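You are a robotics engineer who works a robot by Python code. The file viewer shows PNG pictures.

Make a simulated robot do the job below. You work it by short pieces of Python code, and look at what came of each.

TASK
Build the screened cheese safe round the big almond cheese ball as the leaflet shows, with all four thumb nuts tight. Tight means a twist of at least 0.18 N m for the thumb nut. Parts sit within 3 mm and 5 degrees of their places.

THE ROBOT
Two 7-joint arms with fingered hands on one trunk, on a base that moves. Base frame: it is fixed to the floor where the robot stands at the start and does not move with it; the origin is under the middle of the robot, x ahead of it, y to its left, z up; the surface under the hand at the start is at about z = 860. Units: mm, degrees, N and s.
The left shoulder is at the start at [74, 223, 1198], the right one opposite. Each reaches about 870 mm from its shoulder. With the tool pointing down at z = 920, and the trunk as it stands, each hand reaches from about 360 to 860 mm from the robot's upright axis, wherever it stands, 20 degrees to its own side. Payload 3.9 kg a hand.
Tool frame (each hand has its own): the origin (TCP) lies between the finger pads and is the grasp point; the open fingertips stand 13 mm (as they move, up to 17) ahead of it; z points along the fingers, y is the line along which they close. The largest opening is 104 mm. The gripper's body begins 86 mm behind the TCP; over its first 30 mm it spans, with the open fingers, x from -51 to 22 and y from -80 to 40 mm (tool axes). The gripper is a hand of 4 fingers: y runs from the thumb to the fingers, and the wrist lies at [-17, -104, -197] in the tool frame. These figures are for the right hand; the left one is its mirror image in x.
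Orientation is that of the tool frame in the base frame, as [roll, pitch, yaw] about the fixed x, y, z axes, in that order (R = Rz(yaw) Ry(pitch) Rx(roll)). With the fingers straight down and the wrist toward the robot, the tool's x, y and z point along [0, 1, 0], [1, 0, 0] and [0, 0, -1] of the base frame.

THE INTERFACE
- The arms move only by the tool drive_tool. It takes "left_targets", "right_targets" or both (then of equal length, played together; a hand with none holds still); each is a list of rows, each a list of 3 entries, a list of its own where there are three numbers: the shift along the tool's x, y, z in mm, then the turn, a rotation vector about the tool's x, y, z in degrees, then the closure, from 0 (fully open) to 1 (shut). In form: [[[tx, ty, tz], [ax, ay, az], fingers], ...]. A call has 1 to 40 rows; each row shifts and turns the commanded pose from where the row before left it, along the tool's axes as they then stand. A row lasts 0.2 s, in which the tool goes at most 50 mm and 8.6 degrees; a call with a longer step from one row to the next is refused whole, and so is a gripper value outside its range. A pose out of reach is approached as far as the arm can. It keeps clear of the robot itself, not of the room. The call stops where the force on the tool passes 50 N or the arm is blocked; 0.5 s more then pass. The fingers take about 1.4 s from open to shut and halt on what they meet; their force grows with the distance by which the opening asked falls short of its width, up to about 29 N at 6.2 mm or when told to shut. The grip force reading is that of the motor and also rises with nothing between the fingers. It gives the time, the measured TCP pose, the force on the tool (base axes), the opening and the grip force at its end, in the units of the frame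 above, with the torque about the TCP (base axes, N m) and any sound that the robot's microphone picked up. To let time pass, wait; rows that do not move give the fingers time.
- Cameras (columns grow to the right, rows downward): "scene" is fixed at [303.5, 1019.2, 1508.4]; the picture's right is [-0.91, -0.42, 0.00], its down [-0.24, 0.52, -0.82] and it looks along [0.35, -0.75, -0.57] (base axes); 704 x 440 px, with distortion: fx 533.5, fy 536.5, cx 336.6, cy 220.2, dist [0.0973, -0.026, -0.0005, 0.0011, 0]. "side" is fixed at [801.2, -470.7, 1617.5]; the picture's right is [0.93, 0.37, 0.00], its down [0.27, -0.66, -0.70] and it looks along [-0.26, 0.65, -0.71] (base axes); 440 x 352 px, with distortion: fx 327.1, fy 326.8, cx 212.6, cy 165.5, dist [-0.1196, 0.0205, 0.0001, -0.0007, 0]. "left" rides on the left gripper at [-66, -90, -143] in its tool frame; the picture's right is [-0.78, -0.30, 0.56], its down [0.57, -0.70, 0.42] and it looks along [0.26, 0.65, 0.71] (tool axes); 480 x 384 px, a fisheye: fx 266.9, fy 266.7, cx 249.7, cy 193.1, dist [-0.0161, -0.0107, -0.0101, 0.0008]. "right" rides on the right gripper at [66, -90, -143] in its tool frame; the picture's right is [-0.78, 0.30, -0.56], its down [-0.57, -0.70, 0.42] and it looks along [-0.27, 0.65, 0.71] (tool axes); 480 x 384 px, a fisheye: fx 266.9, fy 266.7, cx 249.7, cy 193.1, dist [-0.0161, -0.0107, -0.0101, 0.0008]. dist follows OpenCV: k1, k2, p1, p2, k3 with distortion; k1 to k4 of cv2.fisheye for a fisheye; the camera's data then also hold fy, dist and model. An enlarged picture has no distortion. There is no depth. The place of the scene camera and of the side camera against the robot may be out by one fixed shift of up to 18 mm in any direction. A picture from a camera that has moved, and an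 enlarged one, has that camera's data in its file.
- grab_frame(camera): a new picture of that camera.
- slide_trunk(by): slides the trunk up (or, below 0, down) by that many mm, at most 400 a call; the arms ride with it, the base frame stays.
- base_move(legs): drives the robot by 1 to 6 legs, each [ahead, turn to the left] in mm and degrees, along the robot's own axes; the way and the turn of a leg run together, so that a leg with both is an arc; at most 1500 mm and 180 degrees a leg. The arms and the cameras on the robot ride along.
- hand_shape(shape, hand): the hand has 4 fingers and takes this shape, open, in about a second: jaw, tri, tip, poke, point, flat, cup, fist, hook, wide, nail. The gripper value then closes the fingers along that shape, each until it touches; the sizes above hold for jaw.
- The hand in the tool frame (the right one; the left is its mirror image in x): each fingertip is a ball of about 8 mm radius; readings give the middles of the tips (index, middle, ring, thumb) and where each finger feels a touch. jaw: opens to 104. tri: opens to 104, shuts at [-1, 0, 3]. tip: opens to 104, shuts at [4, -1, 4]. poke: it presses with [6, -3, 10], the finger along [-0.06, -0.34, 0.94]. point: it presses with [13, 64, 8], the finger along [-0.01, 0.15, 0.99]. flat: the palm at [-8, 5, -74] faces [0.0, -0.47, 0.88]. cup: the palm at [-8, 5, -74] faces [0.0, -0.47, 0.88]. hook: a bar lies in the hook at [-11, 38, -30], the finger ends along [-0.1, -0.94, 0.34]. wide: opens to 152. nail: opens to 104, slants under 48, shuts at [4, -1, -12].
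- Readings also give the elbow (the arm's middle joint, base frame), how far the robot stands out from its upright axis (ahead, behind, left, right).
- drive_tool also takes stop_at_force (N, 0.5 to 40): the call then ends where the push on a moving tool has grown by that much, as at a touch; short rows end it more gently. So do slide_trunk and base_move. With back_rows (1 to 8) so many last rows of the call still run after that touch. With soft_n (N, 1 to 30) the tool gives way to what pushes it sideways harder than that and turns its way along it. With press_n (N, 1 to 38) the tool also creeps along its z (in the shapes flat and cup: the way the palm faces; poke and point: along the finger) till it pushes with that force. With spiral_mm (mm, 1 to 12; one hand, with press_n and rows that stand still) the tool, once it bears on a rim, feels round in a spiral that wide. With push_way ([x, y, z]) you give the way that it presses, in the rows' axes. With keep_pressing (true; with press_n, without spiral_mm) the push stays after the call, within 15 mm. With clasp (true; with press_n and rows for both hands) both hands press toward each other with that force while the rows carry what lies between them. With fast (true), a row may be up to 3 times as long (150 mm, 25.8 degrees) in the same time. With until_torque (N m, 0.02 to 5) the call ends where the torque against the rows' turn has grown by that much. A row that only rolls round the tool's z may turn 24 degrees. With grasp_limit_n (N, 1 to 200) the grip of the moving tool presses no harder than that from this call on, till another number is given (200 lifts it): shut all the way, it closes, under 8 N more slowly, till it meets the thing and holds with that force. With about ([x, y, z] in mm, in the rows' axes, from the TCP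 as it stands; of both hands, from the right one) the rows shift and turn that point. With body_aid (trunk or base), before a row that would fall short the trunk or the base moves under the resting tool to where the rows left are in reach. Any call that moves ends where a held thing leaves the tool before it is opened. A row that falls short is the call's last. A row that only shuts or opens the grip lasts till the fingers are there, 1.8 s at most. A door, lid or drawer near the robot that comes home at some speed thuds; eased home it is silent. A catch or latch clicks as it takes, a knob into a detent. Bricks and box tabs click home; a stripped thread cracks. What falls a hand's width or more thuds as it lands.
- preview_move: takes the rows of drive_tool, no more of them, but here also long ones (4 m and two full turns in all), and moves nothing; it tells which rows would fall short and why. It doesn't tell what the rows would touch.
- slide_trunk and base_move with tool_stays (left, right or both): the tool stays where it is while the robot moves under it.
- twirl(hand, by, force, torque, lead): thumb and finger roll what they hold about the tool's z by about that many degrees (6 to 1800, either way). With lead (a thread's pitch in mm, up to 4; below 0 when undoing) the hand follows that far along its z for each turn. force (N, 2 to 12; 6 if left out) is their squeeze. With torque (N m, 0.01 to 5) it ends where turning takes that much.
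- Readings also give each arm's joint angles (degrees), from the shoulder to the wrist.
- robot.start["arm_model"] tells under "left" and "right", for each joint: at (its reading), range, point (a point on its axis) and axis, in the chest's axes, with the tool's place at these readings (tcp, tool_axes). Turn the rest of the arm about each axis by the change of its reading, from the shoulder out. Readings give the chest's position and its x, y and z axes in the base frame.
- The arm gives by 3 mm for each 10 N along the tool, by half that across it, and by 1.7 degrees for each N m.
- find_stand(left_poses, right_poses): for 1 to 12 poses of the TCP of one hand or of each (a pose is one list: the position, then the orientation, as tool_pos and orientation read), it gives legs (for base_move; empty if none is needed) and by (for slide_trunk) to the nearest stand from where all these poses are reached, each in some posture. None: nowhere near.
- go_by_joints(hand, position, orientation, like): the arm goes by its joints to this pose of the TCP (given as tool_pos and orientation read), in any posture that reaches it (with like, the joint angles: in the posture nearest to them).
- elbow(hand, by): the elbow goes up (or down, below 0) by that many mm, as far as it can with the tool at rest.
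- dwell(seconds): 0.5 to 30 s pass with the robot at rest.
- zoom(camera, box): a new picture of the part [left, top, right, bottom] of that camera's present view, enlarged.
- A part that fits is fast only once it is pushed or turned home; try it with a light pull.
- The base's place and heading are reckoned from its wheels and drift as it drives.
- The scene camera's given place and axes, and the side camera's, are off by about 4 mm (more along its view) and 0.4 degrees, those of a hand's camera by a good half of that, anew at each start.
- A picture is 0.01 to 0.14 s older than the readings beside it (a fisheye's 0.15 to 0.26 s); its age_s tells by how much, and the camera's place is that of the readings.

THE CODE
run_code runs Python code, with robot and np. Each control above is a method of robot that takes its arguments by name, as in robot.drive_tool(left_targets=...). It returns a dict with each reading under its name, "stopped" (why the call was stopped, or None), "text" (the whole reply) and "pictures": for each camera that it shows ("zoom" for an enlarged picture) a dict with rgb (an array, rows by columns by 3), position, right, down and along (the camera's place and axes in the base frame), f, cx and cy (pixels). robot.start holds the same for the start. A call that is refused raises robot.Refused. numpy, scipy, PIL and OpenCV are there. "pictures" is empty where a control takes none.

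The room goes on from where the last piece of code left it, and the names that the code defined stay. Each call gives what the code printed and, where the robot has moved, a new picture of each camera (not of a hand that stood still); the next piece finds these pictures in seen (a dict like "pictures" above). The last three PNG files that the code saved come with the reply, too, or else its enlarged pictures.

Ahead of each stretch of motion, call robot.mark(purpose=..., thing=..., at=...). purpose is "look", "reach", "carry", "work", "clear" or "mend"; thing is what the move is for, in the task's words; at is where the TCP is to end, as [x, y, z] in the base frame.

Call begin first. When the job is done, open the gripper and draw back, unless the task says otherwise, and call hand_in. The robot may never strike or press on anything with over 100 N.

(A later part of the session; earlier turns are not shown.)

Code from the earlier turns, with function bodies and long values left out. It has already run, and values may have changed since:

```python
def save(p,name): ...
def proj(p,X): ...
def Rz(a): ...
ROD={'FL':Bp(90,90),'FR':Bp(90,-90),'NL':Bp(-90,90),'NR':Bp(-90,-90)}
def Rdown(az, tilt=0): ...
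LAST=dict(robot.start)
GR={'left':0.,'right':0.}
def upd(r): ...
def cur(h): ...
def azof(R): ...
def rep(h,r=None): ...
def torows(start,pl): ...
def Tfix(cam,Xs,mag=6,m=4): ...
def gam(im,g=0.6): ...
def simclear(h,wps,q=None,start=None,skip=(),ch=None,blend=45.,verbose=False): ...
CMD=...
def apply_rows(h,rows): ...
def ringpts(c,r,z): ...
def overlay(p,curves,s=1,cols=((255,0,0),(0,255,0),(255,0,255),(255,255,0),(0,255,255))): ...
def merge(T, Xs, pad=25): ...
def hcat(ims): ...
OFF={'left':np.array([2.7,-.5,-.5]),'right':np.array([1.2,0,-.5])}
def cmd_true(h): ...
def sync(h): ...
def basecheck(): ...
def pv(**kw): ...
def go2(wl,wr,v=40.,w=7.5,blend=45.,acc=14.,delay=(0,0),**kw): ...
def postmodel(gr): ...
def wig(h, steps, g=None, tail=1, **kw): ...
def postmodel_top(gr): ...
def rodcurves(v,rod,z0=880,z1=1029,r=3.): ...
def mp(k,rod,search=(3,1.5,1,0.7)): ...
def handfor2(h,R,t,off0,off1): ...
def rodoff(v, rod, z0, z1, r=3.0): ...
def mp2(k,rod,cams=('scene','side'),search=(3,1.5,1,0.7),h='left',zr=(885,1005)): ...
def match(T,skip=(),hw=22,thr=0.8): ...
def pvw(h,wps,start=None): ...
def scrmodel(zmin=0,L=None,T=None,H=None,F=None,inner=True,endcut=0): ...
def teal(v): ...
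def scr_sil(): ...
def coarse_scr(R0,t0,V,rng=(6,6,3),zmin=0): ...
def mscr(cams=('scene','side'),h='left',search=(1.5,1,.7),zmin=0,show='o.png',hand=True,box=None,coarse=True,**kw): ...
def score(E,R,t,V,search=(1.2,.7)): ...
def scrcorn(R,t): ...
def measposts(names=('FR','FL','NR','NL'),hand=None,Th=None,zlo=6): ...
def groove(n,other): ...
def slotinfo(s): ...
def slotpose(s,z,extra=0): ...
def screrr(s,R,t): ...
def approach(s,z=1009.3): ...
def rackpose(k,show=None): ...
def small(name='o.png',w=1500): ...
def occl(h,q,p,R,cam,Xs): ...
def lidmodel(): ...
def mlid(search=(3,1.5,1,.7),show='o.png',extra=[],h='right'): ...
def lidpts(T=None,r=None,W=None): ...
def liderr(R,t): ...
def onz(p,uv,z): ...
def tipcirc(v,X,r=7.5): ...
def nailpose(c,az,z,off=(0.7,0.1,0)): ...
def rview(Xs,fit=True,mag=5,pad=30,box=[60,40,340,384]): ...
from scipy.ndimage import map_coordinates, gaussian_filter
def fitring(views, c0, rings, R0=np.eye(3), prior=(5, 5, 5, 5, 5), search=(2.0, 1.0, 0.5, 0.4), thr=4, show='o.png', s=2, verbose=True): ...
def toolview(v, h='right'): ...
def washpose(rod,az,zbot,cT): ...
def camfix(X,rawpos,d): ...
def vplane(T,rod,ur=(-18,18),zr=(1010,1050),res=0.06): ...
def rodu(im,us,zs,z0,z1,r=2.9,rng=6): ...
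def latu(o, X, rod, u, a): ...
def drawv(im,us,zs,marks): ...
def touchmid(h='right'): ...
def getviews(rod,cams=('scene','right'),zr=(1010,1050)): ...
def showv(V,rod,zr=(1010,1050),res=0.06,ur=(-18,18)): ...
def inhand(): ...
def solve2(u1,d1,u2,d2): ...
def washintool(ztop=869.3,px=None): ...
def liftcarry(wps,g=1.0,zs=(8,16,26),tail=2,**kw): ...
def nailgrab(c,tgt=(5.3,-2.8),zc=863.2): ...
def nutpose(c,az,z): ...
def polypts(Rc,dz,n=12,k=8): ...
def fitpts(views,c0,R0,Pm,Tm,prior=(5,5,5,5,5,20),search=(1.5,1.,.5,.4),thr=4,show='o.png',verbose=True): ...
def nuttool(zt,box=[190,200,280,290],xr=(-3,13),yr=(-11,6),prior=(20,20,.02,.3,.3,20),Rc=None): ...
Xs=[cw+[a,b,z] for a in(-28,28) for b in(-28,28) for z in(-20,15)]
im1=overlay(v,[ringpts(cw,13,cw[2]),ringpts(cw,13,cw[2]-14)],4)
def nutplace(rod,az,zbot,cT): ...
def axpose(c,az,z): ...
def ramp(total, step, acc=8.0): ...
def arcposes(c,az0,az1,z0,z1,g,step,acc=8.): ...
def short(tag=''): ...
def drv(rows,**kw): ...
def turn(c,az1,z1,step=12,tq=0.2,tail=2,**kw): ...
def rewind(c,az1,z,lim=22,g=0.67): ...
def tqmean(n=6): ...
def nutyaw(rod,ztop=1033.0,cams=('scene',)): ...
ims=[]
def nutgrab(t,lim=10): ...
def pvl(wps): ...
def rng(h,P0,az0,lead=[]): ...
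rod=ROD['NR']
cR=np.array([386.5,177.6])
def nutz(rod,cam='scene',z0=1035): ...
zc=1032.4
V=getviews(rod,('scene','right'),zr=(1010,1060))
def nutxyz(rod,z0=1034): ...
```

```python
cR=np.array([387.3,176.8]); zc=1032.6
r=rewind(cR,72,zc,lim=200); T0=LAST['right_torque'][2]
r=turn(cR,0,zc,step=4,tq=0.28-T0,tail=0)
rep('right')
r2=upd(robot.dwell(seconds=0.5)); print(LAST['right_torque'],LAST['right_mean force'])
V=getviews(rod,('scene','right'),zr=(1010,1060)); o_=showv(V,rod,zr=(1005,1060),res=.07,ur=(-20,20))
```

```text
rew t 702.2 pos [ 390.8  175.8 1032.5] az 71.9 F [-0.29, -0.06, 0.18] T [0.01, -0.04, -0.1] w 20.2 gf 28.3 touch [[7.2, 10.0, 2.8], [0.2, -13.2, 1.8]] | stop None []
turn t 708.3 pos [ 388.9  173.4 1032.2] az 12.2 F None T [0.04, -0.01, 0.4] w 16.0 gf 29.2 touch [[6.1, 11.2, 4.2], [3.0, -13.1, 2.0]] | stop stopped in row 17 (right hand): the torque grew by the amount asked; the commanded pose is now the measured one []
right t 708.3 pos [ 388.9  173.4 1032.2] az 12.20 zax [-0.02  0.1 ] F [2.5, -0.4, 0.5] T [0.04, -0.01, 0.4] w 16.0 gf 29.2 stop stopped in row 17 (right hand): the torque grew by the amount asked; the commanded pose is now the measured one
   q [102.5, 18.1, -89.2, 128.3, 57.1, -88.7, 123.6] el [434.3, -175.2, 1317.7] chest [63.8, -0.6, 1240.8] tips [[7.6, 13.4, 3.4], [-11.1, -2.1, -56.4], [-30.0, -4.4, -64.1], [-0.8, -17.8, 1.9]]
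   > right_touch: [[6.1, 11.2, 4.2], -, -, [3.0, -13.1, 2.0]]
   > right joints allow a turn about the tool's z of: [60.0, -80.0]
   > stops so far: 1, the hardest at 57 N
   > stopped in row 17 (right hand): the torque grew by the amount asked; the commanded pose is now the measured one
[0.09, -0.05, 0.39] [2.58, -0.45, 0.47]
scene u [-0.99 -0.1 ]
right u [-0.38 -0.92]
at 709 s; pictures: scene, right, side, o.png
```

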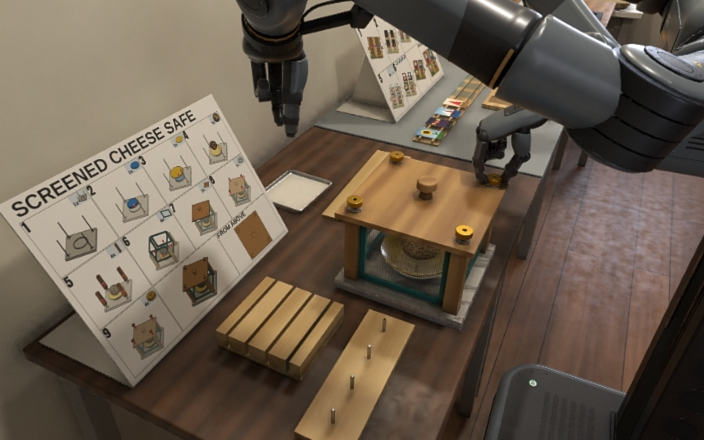

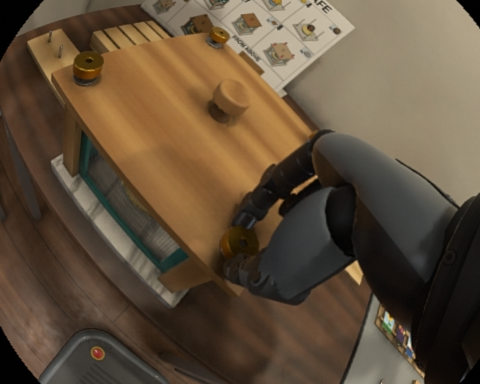

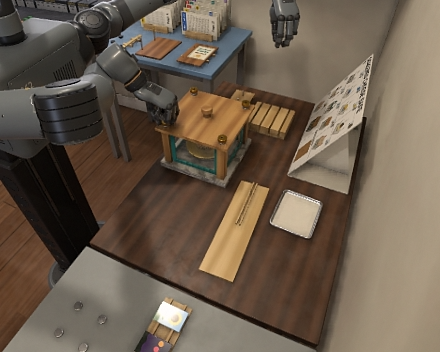

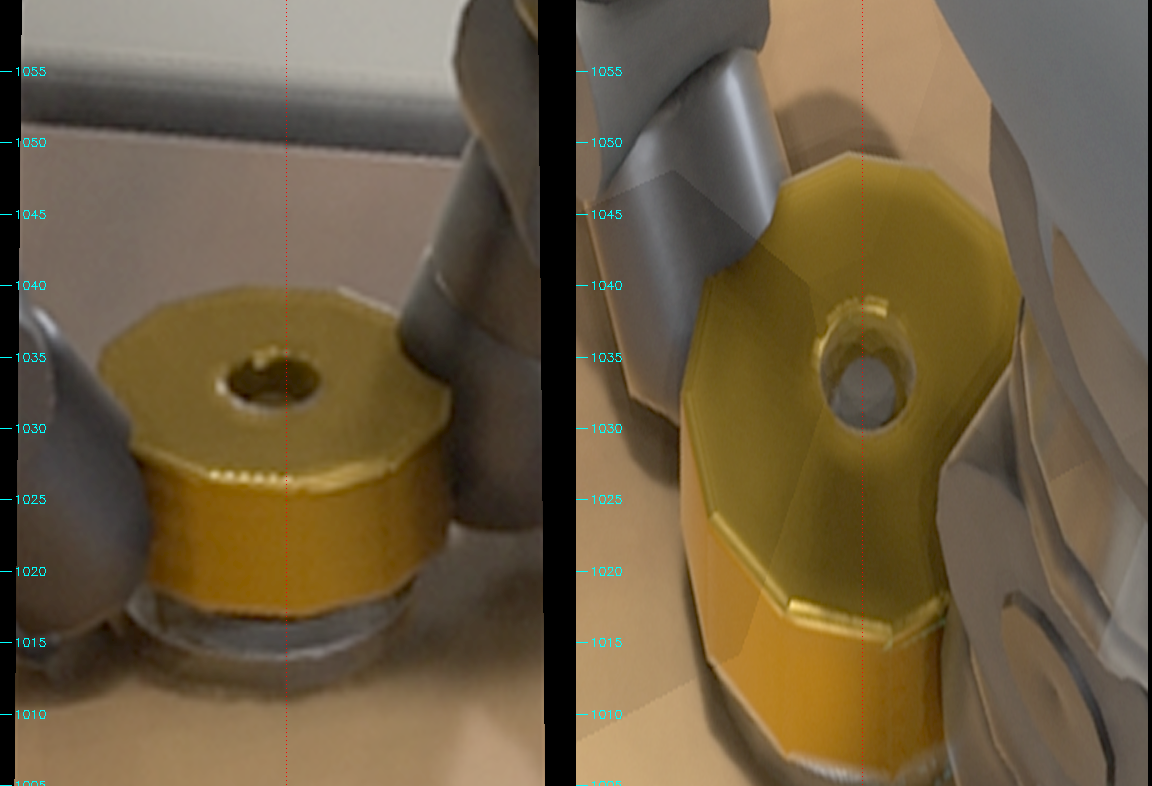

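```python
print(CMD['left'][0],azof(CMD['left'][1]),cur('left')[0])
CNS={'right':np.array([3.9,-0.7,0.]),'left':np.array([-3.9,-0.7,0.])}
def axp(h,c,az,z):
    R=Rdown(az); return np.r_[c[:2],z]-R@CNS[h],R
NP={'FL':np.array([576.94,347.85]),'NL':np.array([397.1,356.54])}
cL=NP['FL']-OFF['left'][:2]
q,st=simclear('left',[(*axp('left',cL,-30,1100),.66),(*axp('left',cL,0,1039),.66)],skip=('rodFL',))
for a in(20,-10,-40,-70,-100,-130,-160,-180):
    print(a,end=''); q,st=simclear('left',[(*axp('left',cL,a,1037),1.0)],q=q,start=st,skip=('rodFL',))
cL=NP['NL']-OFF['left'][:2]
q,st=simclear('left',[(*axp('left',cL+[150,0],-100,1090),.66),(*axp('left',cL,-70,1090),.66),(*axp('left',cL,-70,1039),.66)],q=q,start=st,skip=('rodFL','rodNL'))
for a in(-50,-80,-110,-140,-170,-200,-220):
    print(a,end=''); q,st=simclear('left',[(*axp('left',cL,a,1037),1.0)],q=q,start=st,skip=('rodNL',))
```

```text
[ 630.75  449.52 1205.24] -54.97827864188574 [ 630.8  448.6 1206. ]
 clear [(68, 'lid', 'knuck', [574.0, 350.0, 1039.0]), (75, 'post3', 'knuck', [574.0, 350.0, 1039.0]), (93, 'knob', 'thumb', [574.0, 350.0, 1039.0])] 
  end q [ 32. 112. -47. 133.  63. -39.  58.] el [ 160.  494. 1343.] margins [ 98.  32. 100.  11.  39.  32. 114.]
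20 clear [(66, 'lid', 'knuck', [573.0, 350.0, 1037.0]), (73, 'post3', 'knuck', [573.0, 350.0, 1037.0]), (82, 'knob', 'thumb', [573.0, 350.0, 1037.0])] 
  end q [ 32. 107. -46. 135.  53. -57.  82.] el [ 174.  500. 1322.] margins [ 98.  35. 100.   9. 103.  58.  90.]
-10 clear [(66, 'lid', 'knuck', [573.0, 350.0, 1037.0]), (73, 'post3', 'knuck', [573.0, 350.0, 1037.0]), (83, 'knob', 'thumb', [573.0, 350.0, 1037.0])] 
  end q [ 32. 113. -47. 131.  73. -34.  41.] el [ 159.  494. 1345.] margins [ 98.  34. 100.   9.  91.  60.  92.]
-40 clear [(66, 'lid', 'knuck', [575.0, 350.0, 1037.0]), (73, 'post3', 'knuck', [575.0, 350.0, 1037.0]), (99, 'knob', 'thumb', [575.0, 350.0, 1037.0])] 
  end q [ 38. 107. -45. 120. 114. -40. -20.] el [ 175.  498. 1327.] margins [ 99.  34. 100.  13.  50.  75. 134.]
-70 clear [(66, 'lid', 'knuck', [577.0, 349.0, 1037.0]), (74, 'post3', 'knuck', [577.0, 349.0, 1037.0]), (107, 'knob', 'knuck', [578.0, 347.0, 1037.0])] 
  end q [ 41.  96. -42. 105. 128. -62. -57.] el [ 214.  501. 1287.] margins [104.  40. 102.  25.  36.  53. 115.]
-100 clear [(66, 'lid', 'knuck', [578.0, 347.0, 1037.0]), (74, 'post3', 'knuck', [578.0, 347.0, 1037.0]), (93, 'knob', 'knuck', [577.0, 345.0, 1037.0])] 
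  end q [ 47.  83. -42.  93. 127. -86. -80.] el [ 263.  488. 1251.] margins [107.  52. 105.  40.  36.  29.  92.]
-130 clear [(66, 'lid', 'knuck', [577.0, 345.0, 1037.0]), (74, 'post3', 'knuck', [577.0, 345.0, 1037.0]), (81, 'knob', 'knuck', [576.0, 343.0, 1037.0])] 
  end q [  54.   73.  -44.   85.  122. -106. -101.] el [ 308.  464. 1233.] margins [114.  64. 103.  52.  37.   9.  71.]
-160 clear [(66, 'lid', 'knuck', [576.0, 343.0, 1037.0]), (73, 'knob', 'knuck', [574.0, 342.0, 1037.0]), (75, 'post3', 'knuck', [576.0, 343.0, 1037.0])] 
  end q [  59.   67.  -47.   84.  114. -120. -123.] el [ 335.  443. 1227.] margins [111.  74. 100.  59.  42.  -5.  49.]
-180 clear [(66, 'lid', 'knuck', [574.0, 342.0, 1037.0]), (72, 'knob', 'knuck', [574.0, 342.0, 1037.0]), (75, 'post3', 'knuck', [574.0, 342.0, 1037.0])] 
  end q [  60.   65.  -50.   88.  107. -126. -139.] el [ 343.  437. 1225.] margins [110.  80.  97.  56.  50. -11.  33.]
 clear [(67, 'lid', 'knuck', [572.0, 343.0, 1038.0]), (73, 'knob', 'knuck', [572.0, 343.0, 1038.0]), (76, 'post1', 'knuck', [398.0, 356.0, 1039.0])] 
  end q [ 38. 137. -55. 133. 161. -49. -85.] el [  85.  441. 1425.] margins [104.   7.  92.  11.   0. -11.  35.]
-50 clear [(66, 'lid', 'knuck', [397.0, 357.0, 1037.0]), (74, 'post1', 'knuck', [397.0, 357.0, 1038.0]), (77, 'knob', 'knuck', [398.0, 356.0, 1039.0])] 
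  end q [ 36. 144. -55. 139. 165. -35. -74.] el [  69.  416. 1447.] margins [102.   3.  92.   5.  -1.  67.  88.]
-80 clear [(66, 'lid', 'knuck', [397.0, 357.0, 1037.0]), (74, 'post1', 'knuck', [397.0, 357.0, 1037.0]), (75, 'knob', 'knuck', [398.0, 355.0, 1037.0])] 
  end q [ 38. 133. -54. 130. 158. -56. -90.] el [  96.  453. 1413.] margins [102.   3.  91.   6.  -1.  59.  82.]
-110 clear [(66, 'lid', 'knuck', [398.0, 355.0, 1037.0]), (74, 'post1', 'knuck', [398.0, 355.0, 1037.0]), (75, 'knob', 'knuck', [398.0, 355.0, 1037.0])] 
  end q [  39.  121.  -49.  125.  149.  -74. -103.] el [ 131.  480. 1377.] margins [104.  15.  94.  14.   6.  41.  69.]
-140 clear [(66, 'lid', 'knuck', [397.0, 353.0, 1037.0]), (75, 'post1', 'knuck', [397.0, 353.0, 1037.0]), (79, 'knob', 'knuck', [397.0, 353.0, 1037.0])] 
  end q [  41.  111.  -45.  124.  139.  -91. -115.] el [ 165.  495. 1342.] margins [105.  26.  98.  19.  15.  24.  57.]
-170 clear [(66, 'lid', 'knuck', [396.0, 352.0, 1037.0]), (75, 'post1', 'knuck', [396.0, 352.0, 1037.0]), (90, 'knob', 'knuck', [396.0, 352.0, 1037.0])] 
  end q [  43.  103.  -44.  128.  129. -104. -129.] el [ 191.  500. 1316.] margins [107.  37. 102.  16.  26.  11.  43.]
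-200 clear [(66, 'lid', 'knuck', [394.0, 351.0, 1037.0]), (75, 'post1', 'knuck', [394.0, 351.0, 1037.0]), (83, 'knob', 'thumb', [392.0, 352.0, 1037.0])] 
  end q [  43.  100.  -43.  136.  116. -113. -148.] el [ 203.  500. 1304.] margins [109.  44. 103.   8.  36.   2.  24.]
-220 clear [(67, 'lid', 'knuck', [392.0, 352.0, 1037.0]), (75, 'post1', 'knuck', [392.0, 352.0, 1037.0]), (80, 'knob', 'thumb', [391.0, 352.0, 1037.0])] 
  end q [  43.  100.  -43.  142.  107. -115. -162.] el [ 201.  500. 1306.] margins [109.  47. 104.   2.  48.   0.  10.]
at 709 s; pictures: none, as the robot has not moved
```

```python
p0,R0_=CMD['right']
robot.mark(purpose='clear',thing='thumb nut',at=[430,-90,1110])
r=drv([[[0,0,0],[0,0,0],0.6]])
r=upd(robot.hand_shape(shape='tip',hand='left')); GR['left']=0.
cL=NP['FL']-OFF['left'][:2]
pl_,Rl_=axp('left',cL,35,1058)
wr=[(p0+[0,0,50],R0_,0.6),(np.array([430,-90,1110.]),Rdown(10),0.6)]
wl=[(pl_+[14,25,70],Rdown(0),0.5),(pl_+[0,0,18],Rl_,0.63),(pl_,Rl_,0.63)]
robot.mark(purpose='reach',thing='thumb nut',at=[572,350,1039])
r=go2(wl,wr,v=30,w=8,blend=22)
```

```text
Traceback (most recent call last):
  File "code265", line 10, in <module>
    r=go2(wl,wr,v=30,w=8,blend=22)
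  File "code63", line 7, in go2
    pv(left_targets=A['left'],right_targets=A['right'])
    ~~^^^^^^^^^^^^^^^^^^^^^^^^^^^^^^^^^^^^^^^^^^^^^^^^^
  File "code61", line 10, in pv
    if 'every row is in reach' not in t: raise RuntimeError(t)
                                         ^^^^^^^^^^^^^^^^^^^^^
RuntimeError: right hand would fall short: row 7, 8, 9, 10, 11, 12, 13 (row 7: joint 4, 6 at its end (1 is at the shoulder); short by 22.0 mm and 0.0 degrees; another posture of the arm reaches the last pose; with body_aid the robot looks for a place from which the rows are in reach)
at 712 s; pictures: scene, right, left, side
```

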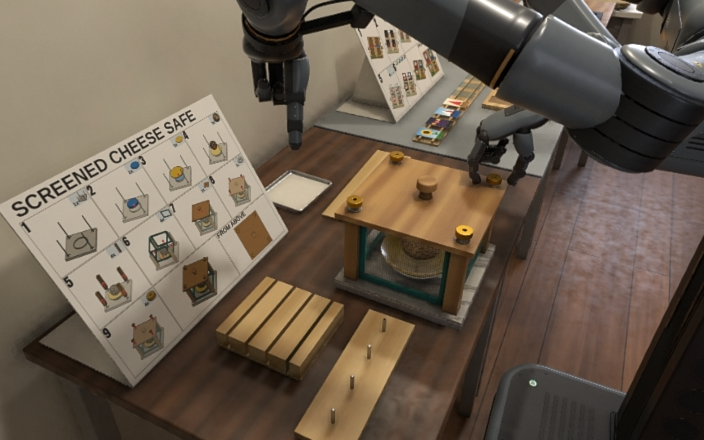

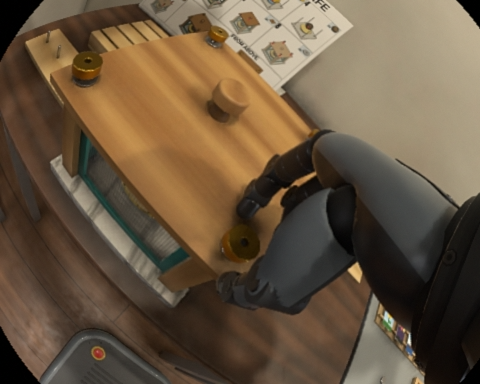

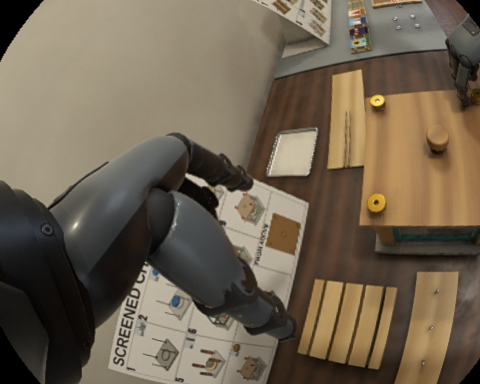

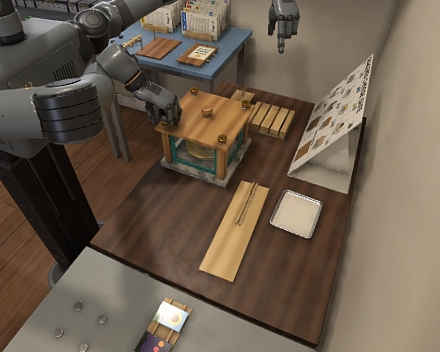

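```python
wr=[(p0+[0,0,50],R0_,0.6),(np.array([545,-60,1100.]),Rdown(40),0.6)]
robot.mark(purpose='reach',thing='thumb nut',at=[572,350,1039])
r=go2(wl,wr,v=30,w=8,blend=22)
def nuttool_l(zt,box=[205,200,295,290],xr=(-13,4),yr=(-11,7),prior=(20,20,.02,.3,.3,20)):
    z=robot.zoom(camera='left',box=box)['pictures']['zoom']; tv=toolview(z,'left')
    g=gaussian_filter(gam(z['rgb'],.6).astype(float),(1.5,1.5,0)); gm=np.minimum(np.sqrt((np.gradient(g,axis=0)**2+np.gradient(g,axis=1)**2).sum(-1)),5)
    Pm,Tm=polypts(13,0); best=(-1,)
    for yaw in range(0,30,5):
        Pr=np.vstack([Pm@Rz(yaw).T,ringpts([0,0],3.3,0)[::3]])
        for x in np.arange(*xr,.5):
            for y in np.arange(*yr,.5):
                uv=proj(tv,Pr+[x,y,zt]); s=map_coordinates(gm,[uv[:,1],uv[:,0]],order=1).mean()
                if s>best[0]: best=(s,x,y,yaw)
    return fitpts([tv],[best[1],best[2],zt],Rz(best[3]),Pm,Tm,prior=prior,search=(.8,.5,.4))
p,R=cur('left'); zt=p[2]+OFF['left'][2]-1037.4; print(zt)
nuttool_l(zt,box=[215,200,305,290]); nuttool_l(zt,box=[215,200,305,290],prior=(20,20,20,.3,.3,20))
```

```text
left t 716.5 pos [ 572.3  349.7 1057. ] az 34.90 zax [-0.02 -0.14] F [-0.2, 0.7, -0.2] T [0.07, 0.01, -0.03] w 37.6 gf 0.1 stop None
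   q [34.4, 102.2, -42.2, 136.1, 54.5, -73.4, 93.7] el [190.6, 504.0, 1306.1] chest [63.9, 0.2, 1240.8] tips [[-9.3, 26.1, 4.1], [10.9, -4.0, -45.1], [29.9, -7.4, -53.3], [0.4, -28.2, 3.1]]
   > left joints allow a turn about the tool's z of: [250.0, -90.0]
   > right joints allow a turn about the tool's z of: [160.0, -210.0]
   > stops so far: 1, the hardest at 57 N
   cmd [ 572.08  349.95 1058.  ] meas-cmd [ 0.22 -0.25 -1.  ]
right t 716.5 pos [ 545.4  -60.3 1100.3] az 40.00 zax [-0.33  0.24] F [-0.1, 0.5, 1.2] T [-0.01, 0.0, 0.01] w 42.7 gf 0.0 stop None
   q [89.0, 80.1, -81.9, 138.9, 72.2, -50.3, 48.4] el [309.4, -448.2, 1333.1] chest [63.9, 0.2, 1240.8] tips [[9.2, 27.9, 4.1], [-11.1, -2.9, -45.8], [-29.8, -6.8, -53.1], [-0.2, -30.2, 1.9]]
   > left joints allow a turn about the tool's z of: [250.0, -90.0]
   > right joints allow a turn about the tool's z of: [160.0, -210.0]
   > stops so far: 1, the hardest at 57 N
   cmd [ 545.  -60. 1100.] meas-cmd [ 0.4 -0.3  0.3]
17.899999999999864
centre [-2.44  1.34 17.9 ] axis(deg) [-1.88 -3.76] yaw 0.1 inl [(74, 89)]
centre [-1.6   2.5  20.63] axis(deg) [0.34 0.18] yaw 1.5 inl [(91, 95)]
at 717 s; pictures: scene, right, left, side, o.png
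```

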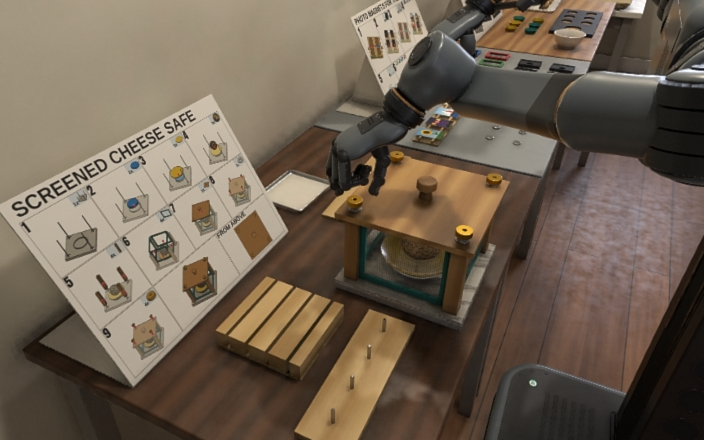

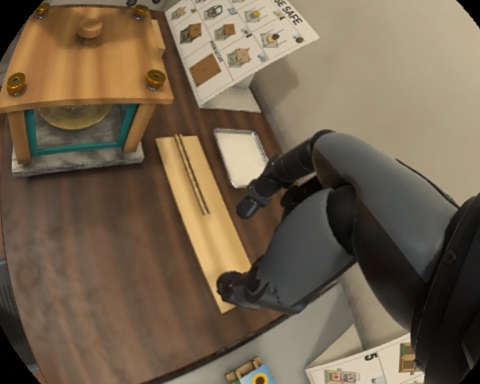

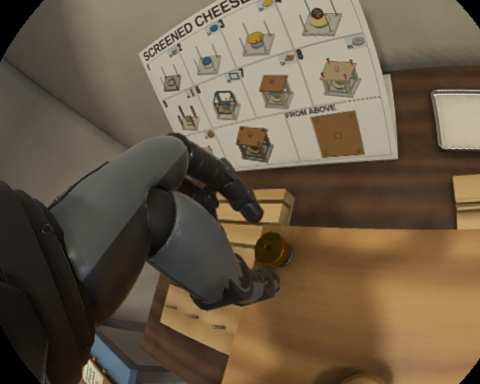

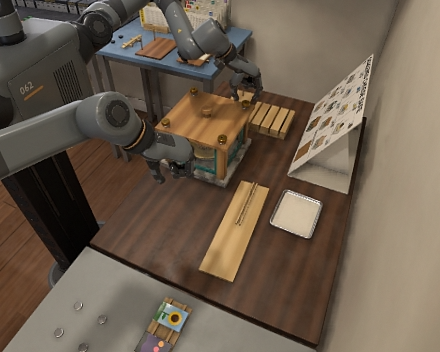

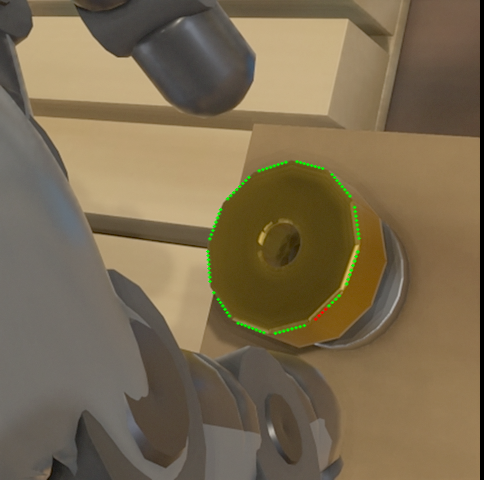

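```python
z=robot.zoom(camera='left',box=[215,195,305,285])['pictures']['zoom']; tv=toolview(z,'left'); tp=np.array(LAST['left_fingertips'])
vv=dict(tv); vv['rgb']=gam(z['rgb'],.6)
im1=overlay(vv,[tipcirc(tv,tp[0]),tipcirc(tv,tp[3])],2)
p,R=cur('left'); Xw=[p+R@tp[i]+OFF['left'] for i in(0,3)]
Xs=[X+[a,b,c] for X in Xw for a in(-14,14) for b in(-14,14) for c in(-30,12)]
ims=[im1]
for cam in('scene','side'):
    v=merge(Tfix(cam,Xs),Xs,2); v['rgb']=gam(v['rgb'],.55); ims.append(overlay(v,[tipcirc(v,X) for X in Xw]+[ringpts(NP['FL'],13,1037.4)],3 if cam=='scene' else 5))
save(hcat(ims),'o.png'); small('o.png',2000)
```

```text
Traceback (most recent call last):
  File "code267", line 3, in <module>
    im1=overlay(vv,[tipcirc(tv,tp[0]),tipcirc(tv,tp[3])],2)
  File "code28", line 34, in overlay
    for u,v in (proj(p,c)+.5)*s-.5: d.point((round(u),round(v)),fill=cols[i%len(cols)])
        ^^^
ValueError: too many values to unpack (expected 2)
at 717 s; pictures: 3409_zoom.png
```

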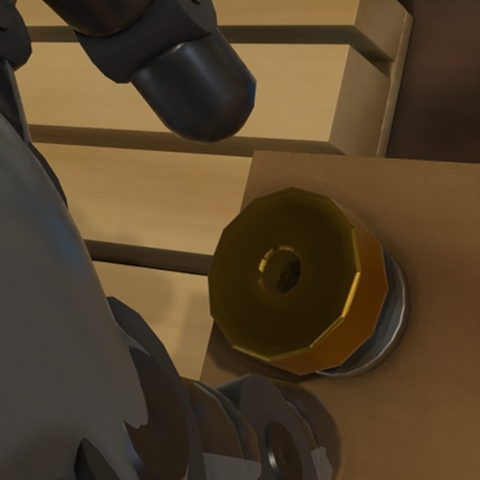

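```python
im1=overlay(vv,tipcirc(tv,[tp[0],tp[3]]),2)
p,R=cur('left'); Xw=[p+R@tp[i]+OFF['left'] for i in(0,3)]
Xs=[X+[a,b,c] for X in Xw for a in(-14,14) for b in(-14,14) for c in(-30,12)]
ims=[im1]
for cam in('scene','side'):
    v=merge(Tfix(cam,Xs),Xs,2); v['rgb']=gam(v['rgb'],.55); ims.append(overlay(v,list(tipcirc(v,Xw))+[ringpts(NP['FL'],13,1037.4)],3 if cam=='scene' else 5))
save(hcat(ims),'o.png'); small('o.png',2000)
```

```text
at 717 s; pictures: o.png
```

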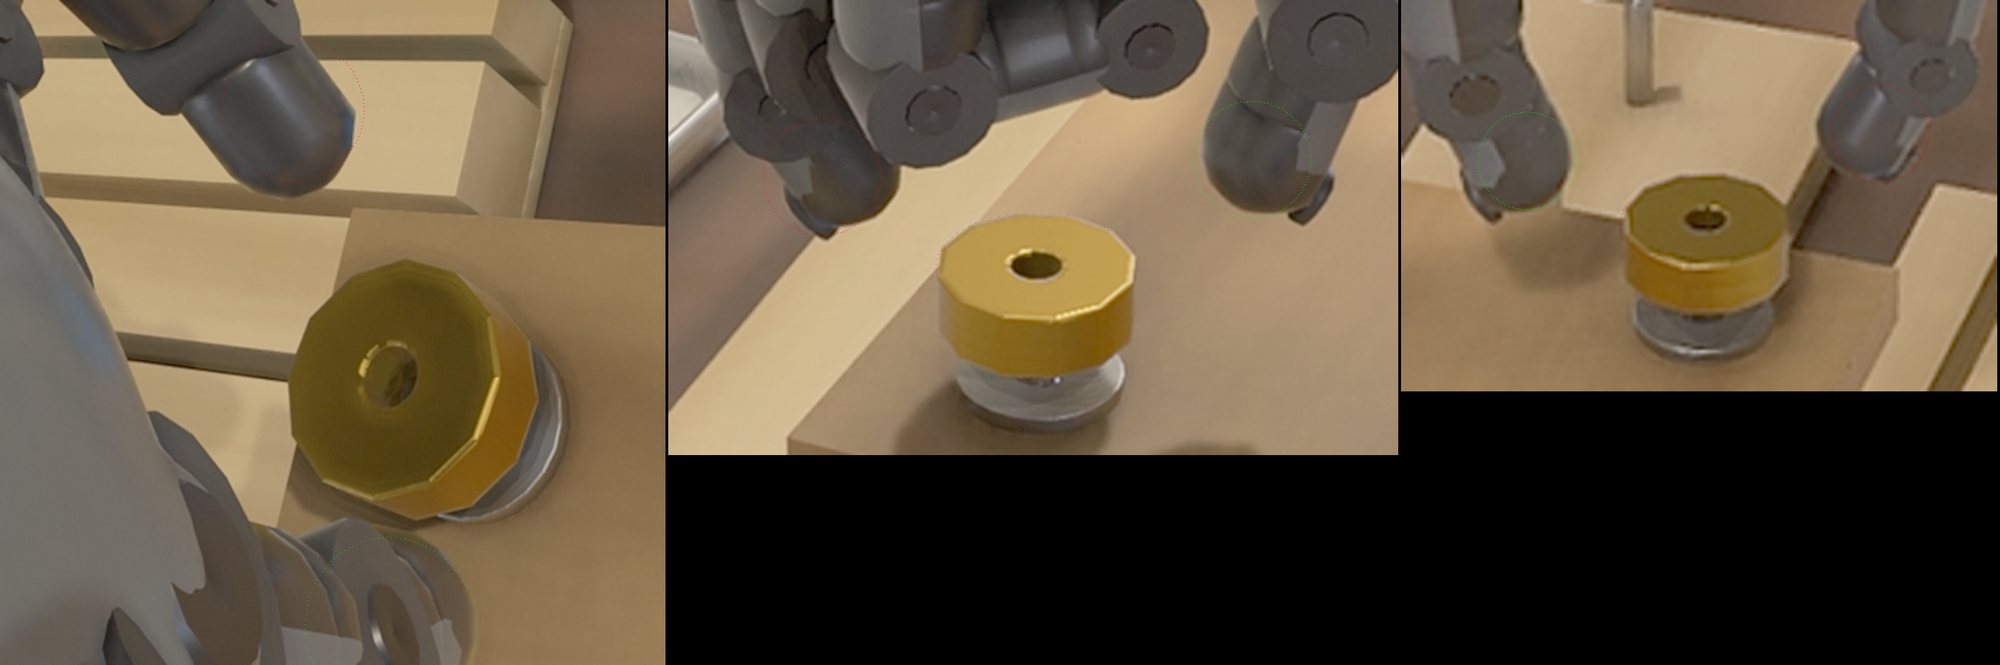

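```python
def short(tag='',h='right'):
    p,R=cur(h); print(tag,'t',LAST['t'],'pos',p,'d',(p-CMD[h][0]).round(1),'az %.1f'%azof(R),'F',LAST[h+'_force'],'Tz',LAST[h+'_torque'][2],'gf',LAST[h+'_gripper_force'],'tm',np.mean([x for x in LAST[h+'_touch'] if x],0).round(1) if LAST.get(h+'_touch') else None,'ch',LAST['chest position'][2],'| stop',LAST['stopped'],[l for l in LAST['text'].split('\n') if 'sound' in l or 'heard' in l or 'crack' in l])
def drv(rows,h='right',**kw):
    pv(**{h+'_targets':rows}); LAST.pop(h+'_touch',None); LAST.pop(h+'_mean force',None)
    r=upd(robot.drive_tool(**{h+'_targets':rows},**kw)); apply_rows(h,rows)
    if r['stopped']: sync(h)
    return r
AZ={'left':35.}
def arcs(h,c,az0,az1,z0,z1,g,step,acc):
    s=np.cumsum(ramp(az1-az0,step,acc)); return [(*axp(h,c,az0+a,z0+(z1-z0)*a/(az1-az0)),g) for a in s]
def aznow(h):
    a=azof(CMD[h][1]); return a+360*np.round((AZ[h]-a)/360)
def rewindh(h,c,az1,z,lim=12,g=0.67):
    p0,R0_=CMD[h]; pl=[(p0,R0_,g)]+arcs(h,c,aznow(h),az1,p0[2],z,g,23,11); pl+=[pl[-1]]+[(pl[-1][0],pl[-1][1],1.0)]*(2 if lim>15 else 1)
    r=drv(torows(CMD[h],pl),h,grasp_limit_n=lim); AZ[h]=az1; short('rew',h); return r
def turnh(h,c,az1,z1,step=14,tq=0.15,tail=0):
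    a0=aznow(h); rows=torows(CMD[h],arcs(h,c,a0,az1,CMD[h][0][2],z1,1.0,step,5))+[[[0,0,0],[0,0,0],1.0]]*tail
    r=drv(rows,h,until_torque=tq); AZ[h]=(a0+az1)/2; AZ[h]=aznow(h); short('turn',h); return r
cL=NP['FL']-OFF['left'][:2]+[1.3,2.1]; zc=1039.7; rod=np.r_[NP['FL'],0]
pe,Re=axp('left',cL,35,zc); d=pe-CMD['left'][0]
r=wig('left',[(d*[.7,.7,.27],[0,0,0]),(d*[.3,.3,.3],[0,0,0]),(d*[0,0,.27],[0,0,0]),(d*[0,0,.16],[0,0,0])],tail=0,stop_at_force=4)
if not r['stopped']:
    robot.mark(purpose='work',thing='thumb nut',at=[574,352,1035])
    r=drv([[[0,0,0],[0,0,0],1.0]]*2,'left',grasp_limit_n=12); short('grab','left'); print(LAST['left_fingertips'],LAST.get('left_touch'))
    zc-=0.43; r=turnh('left',cL,-120,zc,tail=1)
V=getviews(rod,('scene','left','side'),zr=(1010,1060)); o_=showv(V,rod,zr=(1005,1060),res=.07,ur=(-20,20))
```

```text
left t 717.7 pos [ 572.8  352.2 1039.1] az 34.90 zax [-0.02 -0.14] F [0.3, 0.7, 0.1] T [0.0, 0.05, -0.01] w 37.7 gf 0.0 stop None
   q [32.6, 100.8, -43.7, 135.4, 51.2, -72.4, 94.6] el [194.3, 505.0, 1296.3] chest [63.9, 0.4, 1240.8] tips [[-9.3, 26.1, 4.1], [10.9, -4.0, -45.1], [29.9, -7.4, -53.3], [0.4, -28.2, 3.1]]
   > left joints allow a turn about the tool's z of: [250.0, -90.0]
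   > stops so far: 1, the hardest at 57 N
   cmd [ 573.38  352.05 1039.7 ] meas-cmd [-0.58  0.15 -0.6 ]
grab t 719.4 pos [ 573.4  352.2 1038.8] d [ 0.   0.2 -0.9] az 35.0 F [1.0, -0.8, 0.4] Tz 0.06 gf 12.2 tm [-4.2 -0.2  2.9] ch 1240.8 | stop None []
[[-7.7, 16.5, 4.5], [10.7, -3.4, -52.0], [29.8, -6.5, -60.8], [0.9, -18.0, 1.7]] [[-7.4, 11.2, 4.1], None, None, [-1.1, -11.5, 1.8]]
turn t 722.4 pos [ 578.   345.7 1038.7] d [-0.1 -0.2 -0.6] az -120.3 F [2.0, -2.1, 0.4] Tz 0.04 gf 11.8 tm [-3.4 -0.5  2.6] ch 1238.6 | stop None []
scene u [-0.93 -0.38]
left u [-1.  -0.1]
side u [0.97 0.26]
at 722 s; pictures: scene, left, side, o.png
```

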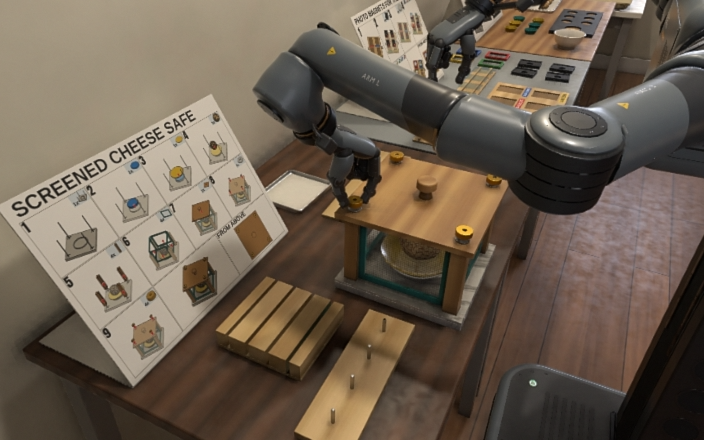

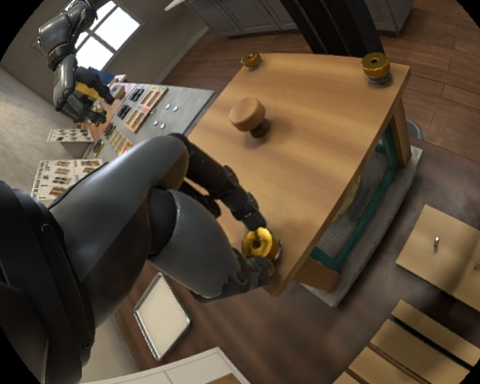

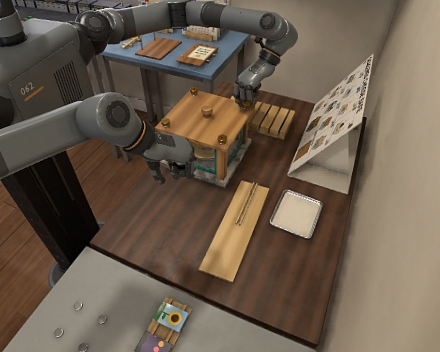

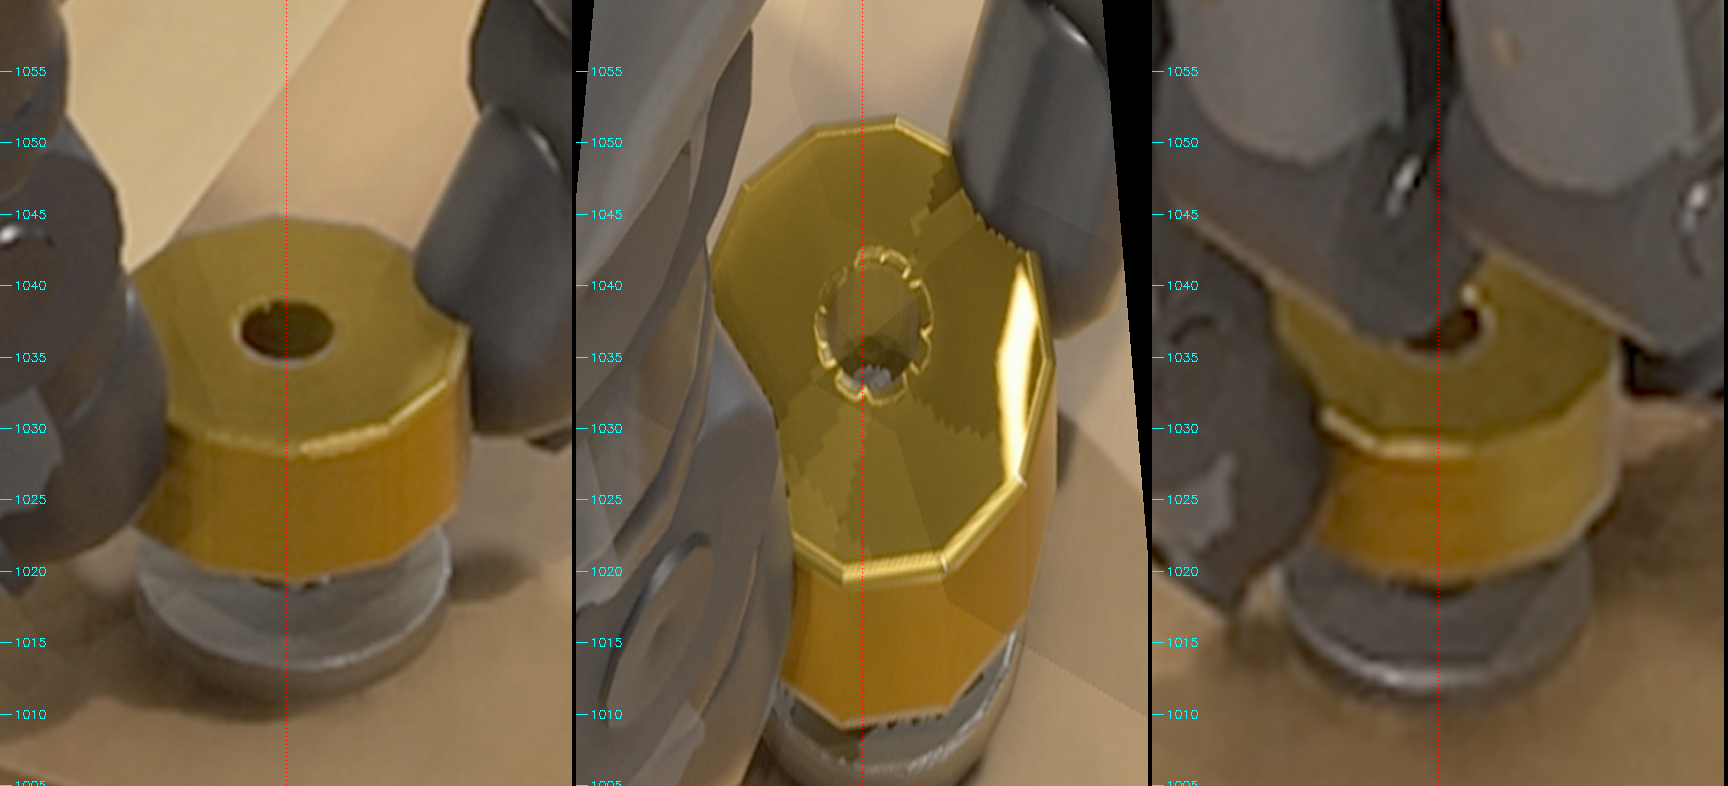

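```python
cL=cL+[0.5,-0.5]; zc=1038.9
for i in range(8):
    r=rewindh('left',cL,45,max(zc,1034.9))
    if r['stopped']: break
    zc-=0.47
    r=turnh('left',cL,-125,max(zc,1034.7),tq=0.16)
    print('   nut top',nutz(rod,z0=zc-2))
    if r['stopped']: break
V=getviews(rod,('scene','left','side'),zr=(1010,1060)); o_=showv(V,rod,zr=(1005,1060),res=.07,ur=(-20,20))
```

```text
rew t 727.1 pos [ 573.4  350.5 1038.6] d [ 0.1 -0.7 -0.3] az 45.0 F [0.8, 0.8, -0.5] Tz 0.03 gf 11.9 tm [-4.  -1.2  3. ] ch 1238.9 | stop None []
turn t 730.4 pos [ 577.8  345.5 1037.9] d [-0.5  0.4 -0.5] az -125.1 F [2.3, -1.6, 0.1] Tz 0.04 gf 11.8 tm [-4.3 -1.   3.2] ch 1237.3 | stop None []
   nut top (67, np.float64(1036.44))
rew t 735.5 pos [ 572.8  353.1 1039.8] d [-0.5  1.9  1.4] az 45.4 F [0.5, 1.4, -0.1] Tz 0.02 gf 12.2 tm [-4.4 -1.3  3.7] ch 1240.0 | stop None []
turn t 738.8 pos [ 578.2  343.  1037.9] d [-0.1 -2.1 -0.1] az -125.1 F [2.0, -1.5, 0.1] Tz 0.01 gf 8.0 tm [-4.4 -0.6  3.5] ch 1243.1 | stop None []
   nut top (71, np.float64(1036.0))
rew t 744.2 pos [ 571.8  352.9 1039.2] d [-1.5  1.7  1.2] az 45.1 F [1.8, 2.8, 1.4] Tz 0.06 gf 8.6 tm [-4.8 -1.   3.6] ch 1240.8 | stop None []
turn t 747.4 pos [ 576.5  344.1 1038.5] d [-1.8 -1.   1. ] az -125.2 F [1.7, -0.4, -0.9] Tz 0.01 gf 12.0 tm [-3.5 -2.   3.4] ch 1240.1 | stop None []
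   nut top (67, np.float64(1035.47))
rew t 752.1 pos [ 571.9  351.3 1039.4] d [-1.4  0.1  1.9] az 44.9 F [0.9, 0.0, -1.0] Tz -0.01 gf 12.0 tm [-4.5  0.6  2.5] ch 1239.2 | stop None []
turn t 755.5 pos [ 577.1  345.8 1037.6] d [-1.2  0.7  0.6] az -125.0 F [-1.1, 3.3, 0.6] Tz 0.02 gf 12.2 tm [-4.6 -1.1  2.2] ch 1243.3 | stop None []
   nut top (68, np.float64(1035.06))
rew t 761.4 pos [ 572.1  349.8 1039.1] d [-1.2 -1.4  2.1] az 44.9 F [-0.5, -1.4, -0.7] Tz 0.01 gf 12.6 tm [-3.6  1.   3.6] ch 1239.4 | stop None []
turn t 764.7 pos [ 577.9  346.3 1039.8] d [-0.4  1.2  3.2] az -125.6 F [1.2, 1.5, 0.4] Tz -0.01 gf 12.4 tm [-2.8 -0.3  3.6] ch 1241.3 | stop None []
   nut top (69, np.float64(1034.53))
rew t 769.8 pos [ 571.   352.6 1038.7] d [-2.3  1.4  2.2] az 44.8 F [1.9, -0.2, -0.6] Tz 0.05 gf 11.3 tm [-3.4  0.2  3.9] ch 1239.7 | stop None []
turn t 773.0 pos [ 577.5  345.  1039.2] d [-0.8 -0.1  3.1] az -125.3 F [2.8, -0.2, 0.7] Tz 0.01 gf 12.2 tm [-4.3 -1.1  4. ] ch 1245.1 | stop None []
   nut top (70, np.float64(1034.17))
rew t 778.0 pos [ 572.2  352.1 1038.3] d [-1.1  0.9  2.2] az 44.9 F [1.4, -0.5, -0.4] Tz 0.03 gf 12.3 tm [-4.2 -1.8  4.4] ch 1245.5 | stop None []
turn t 781.4 pos [ 577.3  344.7 1038.6] d [-1.  -0.4  3. ] az -125.4 F [1.3, -2.7, 1.1] Tz 0.03 gf 9.9 tm [-4.6 -1.3  4.8] ch 1243.1 | stop None []
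   nut top (71, np.float64(1033.66))
rew t 786.5 pos [ 572.   350.9 1041.2] d [-1.3 -0.3  5.6] az 45.0 F [-0.2, 0.1, 1.8] Tz 0.03 gf 12.3 tm [-3.9  0.1  4.9] ch 1248.0 | stop None []
turn t 789.8 pos [ 575.6  345.8 1044. ] d [-2.7  0.7  8.9] az -124.8 F [-1.8, 1.6, 9.9] Tz 0.17 gf 12.0 tm [-1.9 -1.6  9.8] ch 1246.2 | stop None []
   nut top (42, np.float64(1033.29))
scene u [-0.93 -0.38]
left u [-1.   -0.04]
side u [0.97 0.26]
at 790 s; pictures: scene, left, side, o.png
```

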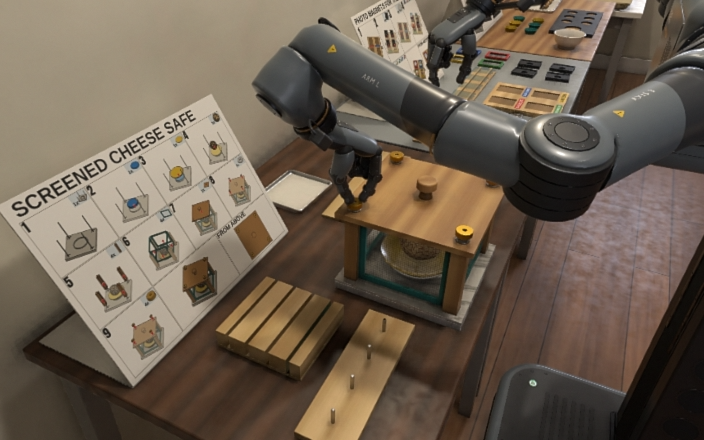

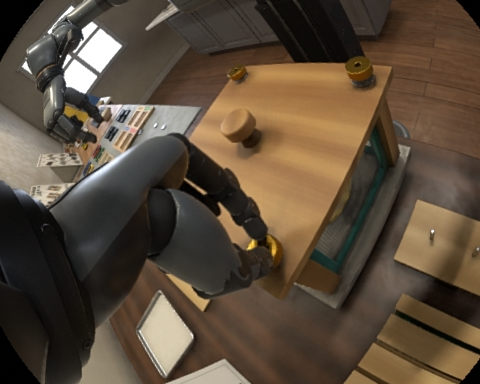

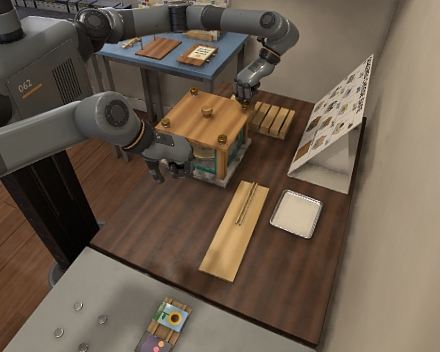

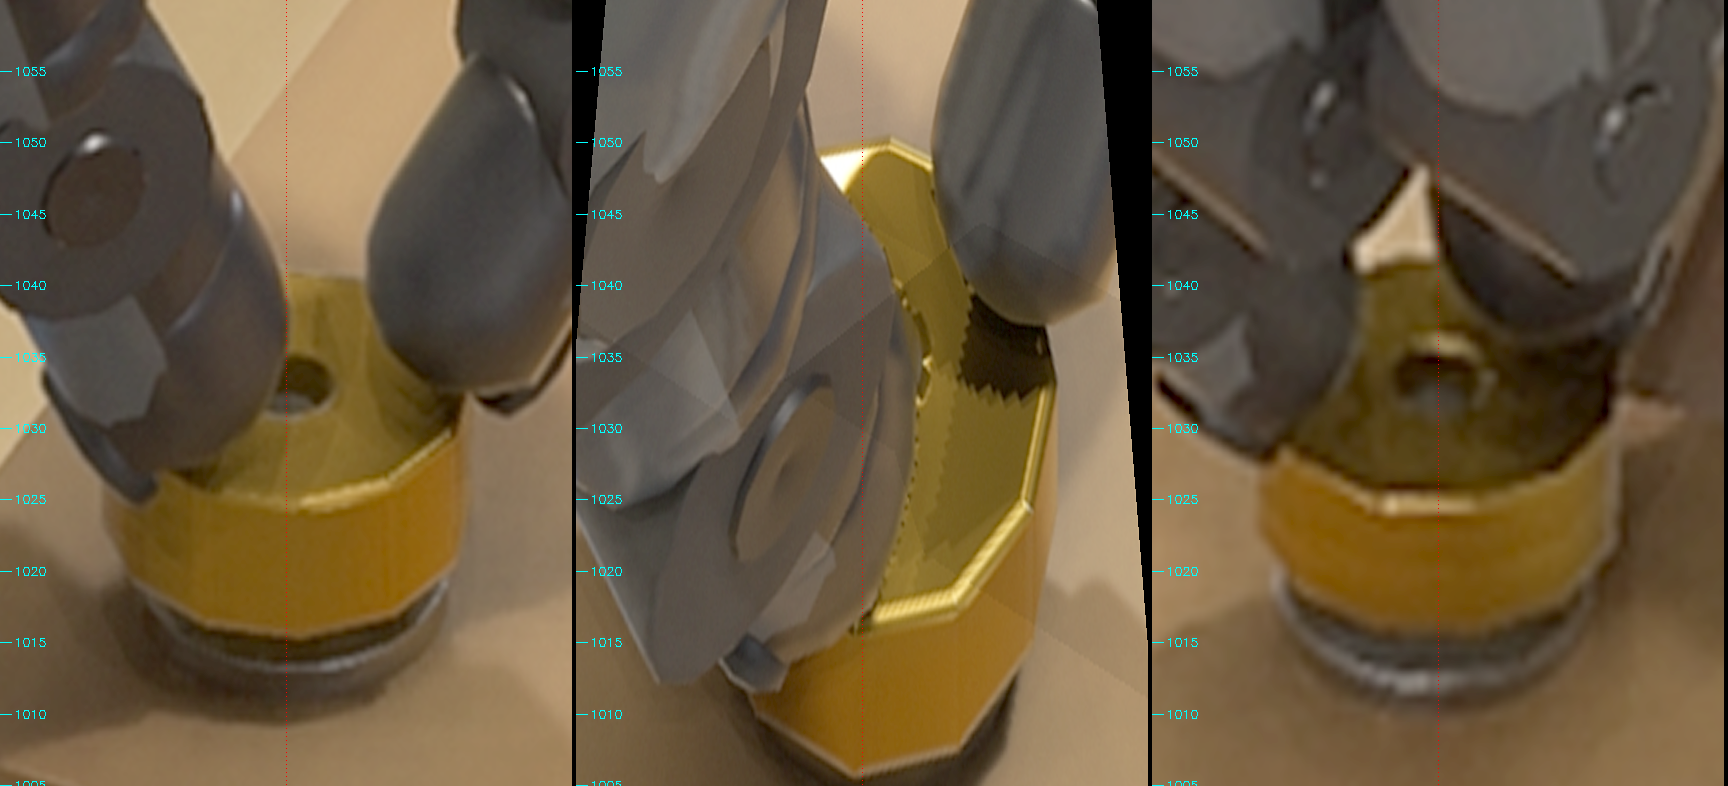

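```python
print(CMD['left'][0],sync('left'),cur('left')[0])
cL=np.array([575.5,348.2]); zc=1033.9
robot.mark(purpose='mend',thing='thumb nut',at=[575,352,1034])
p0,R0_=CMD['left']; AZ['left']=-125.
pl=[(p0+[0,0,2.5],R0_,0.65)]*2+arcs('left',cL,aznow('left'),5,p0[2]+1,zc,0.65,23,11); pl+=[pl[-1]]*2
r=drv(torows(CMD['left'],pl),'left'); AZ['left']=5.; short('rew','left')
print(CMD['left'][0],cmd_true('left')[0])
p,R=cur('left'); zt=p[2]+OFF['left'][2]-1033.1; print(zt)
nuttool_l(zt,box=[215,200,305,290]); nuttool_l(zt,box=[215,200,305,290],prior=(20,20,20,.3,.3,20))
V=getviews(rod,('scene','side'),zr=(1010,1060)); o_=showv(V,rod,zr=(1005,1060),res=.09,ur=(-36,36))
```

```text
[ 578.33  345.14 1035.14] [ 576.52  344.65 1038.89] [ 575.6  345.8 1044. ]
Traceback (most recent call last):
  File "code271", line 6, in <module>
    r=drv(torows(CMD['left'],pl),'left'); AZ['left']=5.; short('rew','left')
  File "code269", line 5, in drv
    r=upd(robot.drive_tool(**{h+'_targets':rows},**kw)); apply_rows(h,rows)
          ~~~~~~~~~~~~~~~~^^^^^^^^^^^^^^^^^^^^^^^^^^^^
Refused: row 3 steps farther than a row can; nothing moved
at 790 s; pictures: scene, side
```

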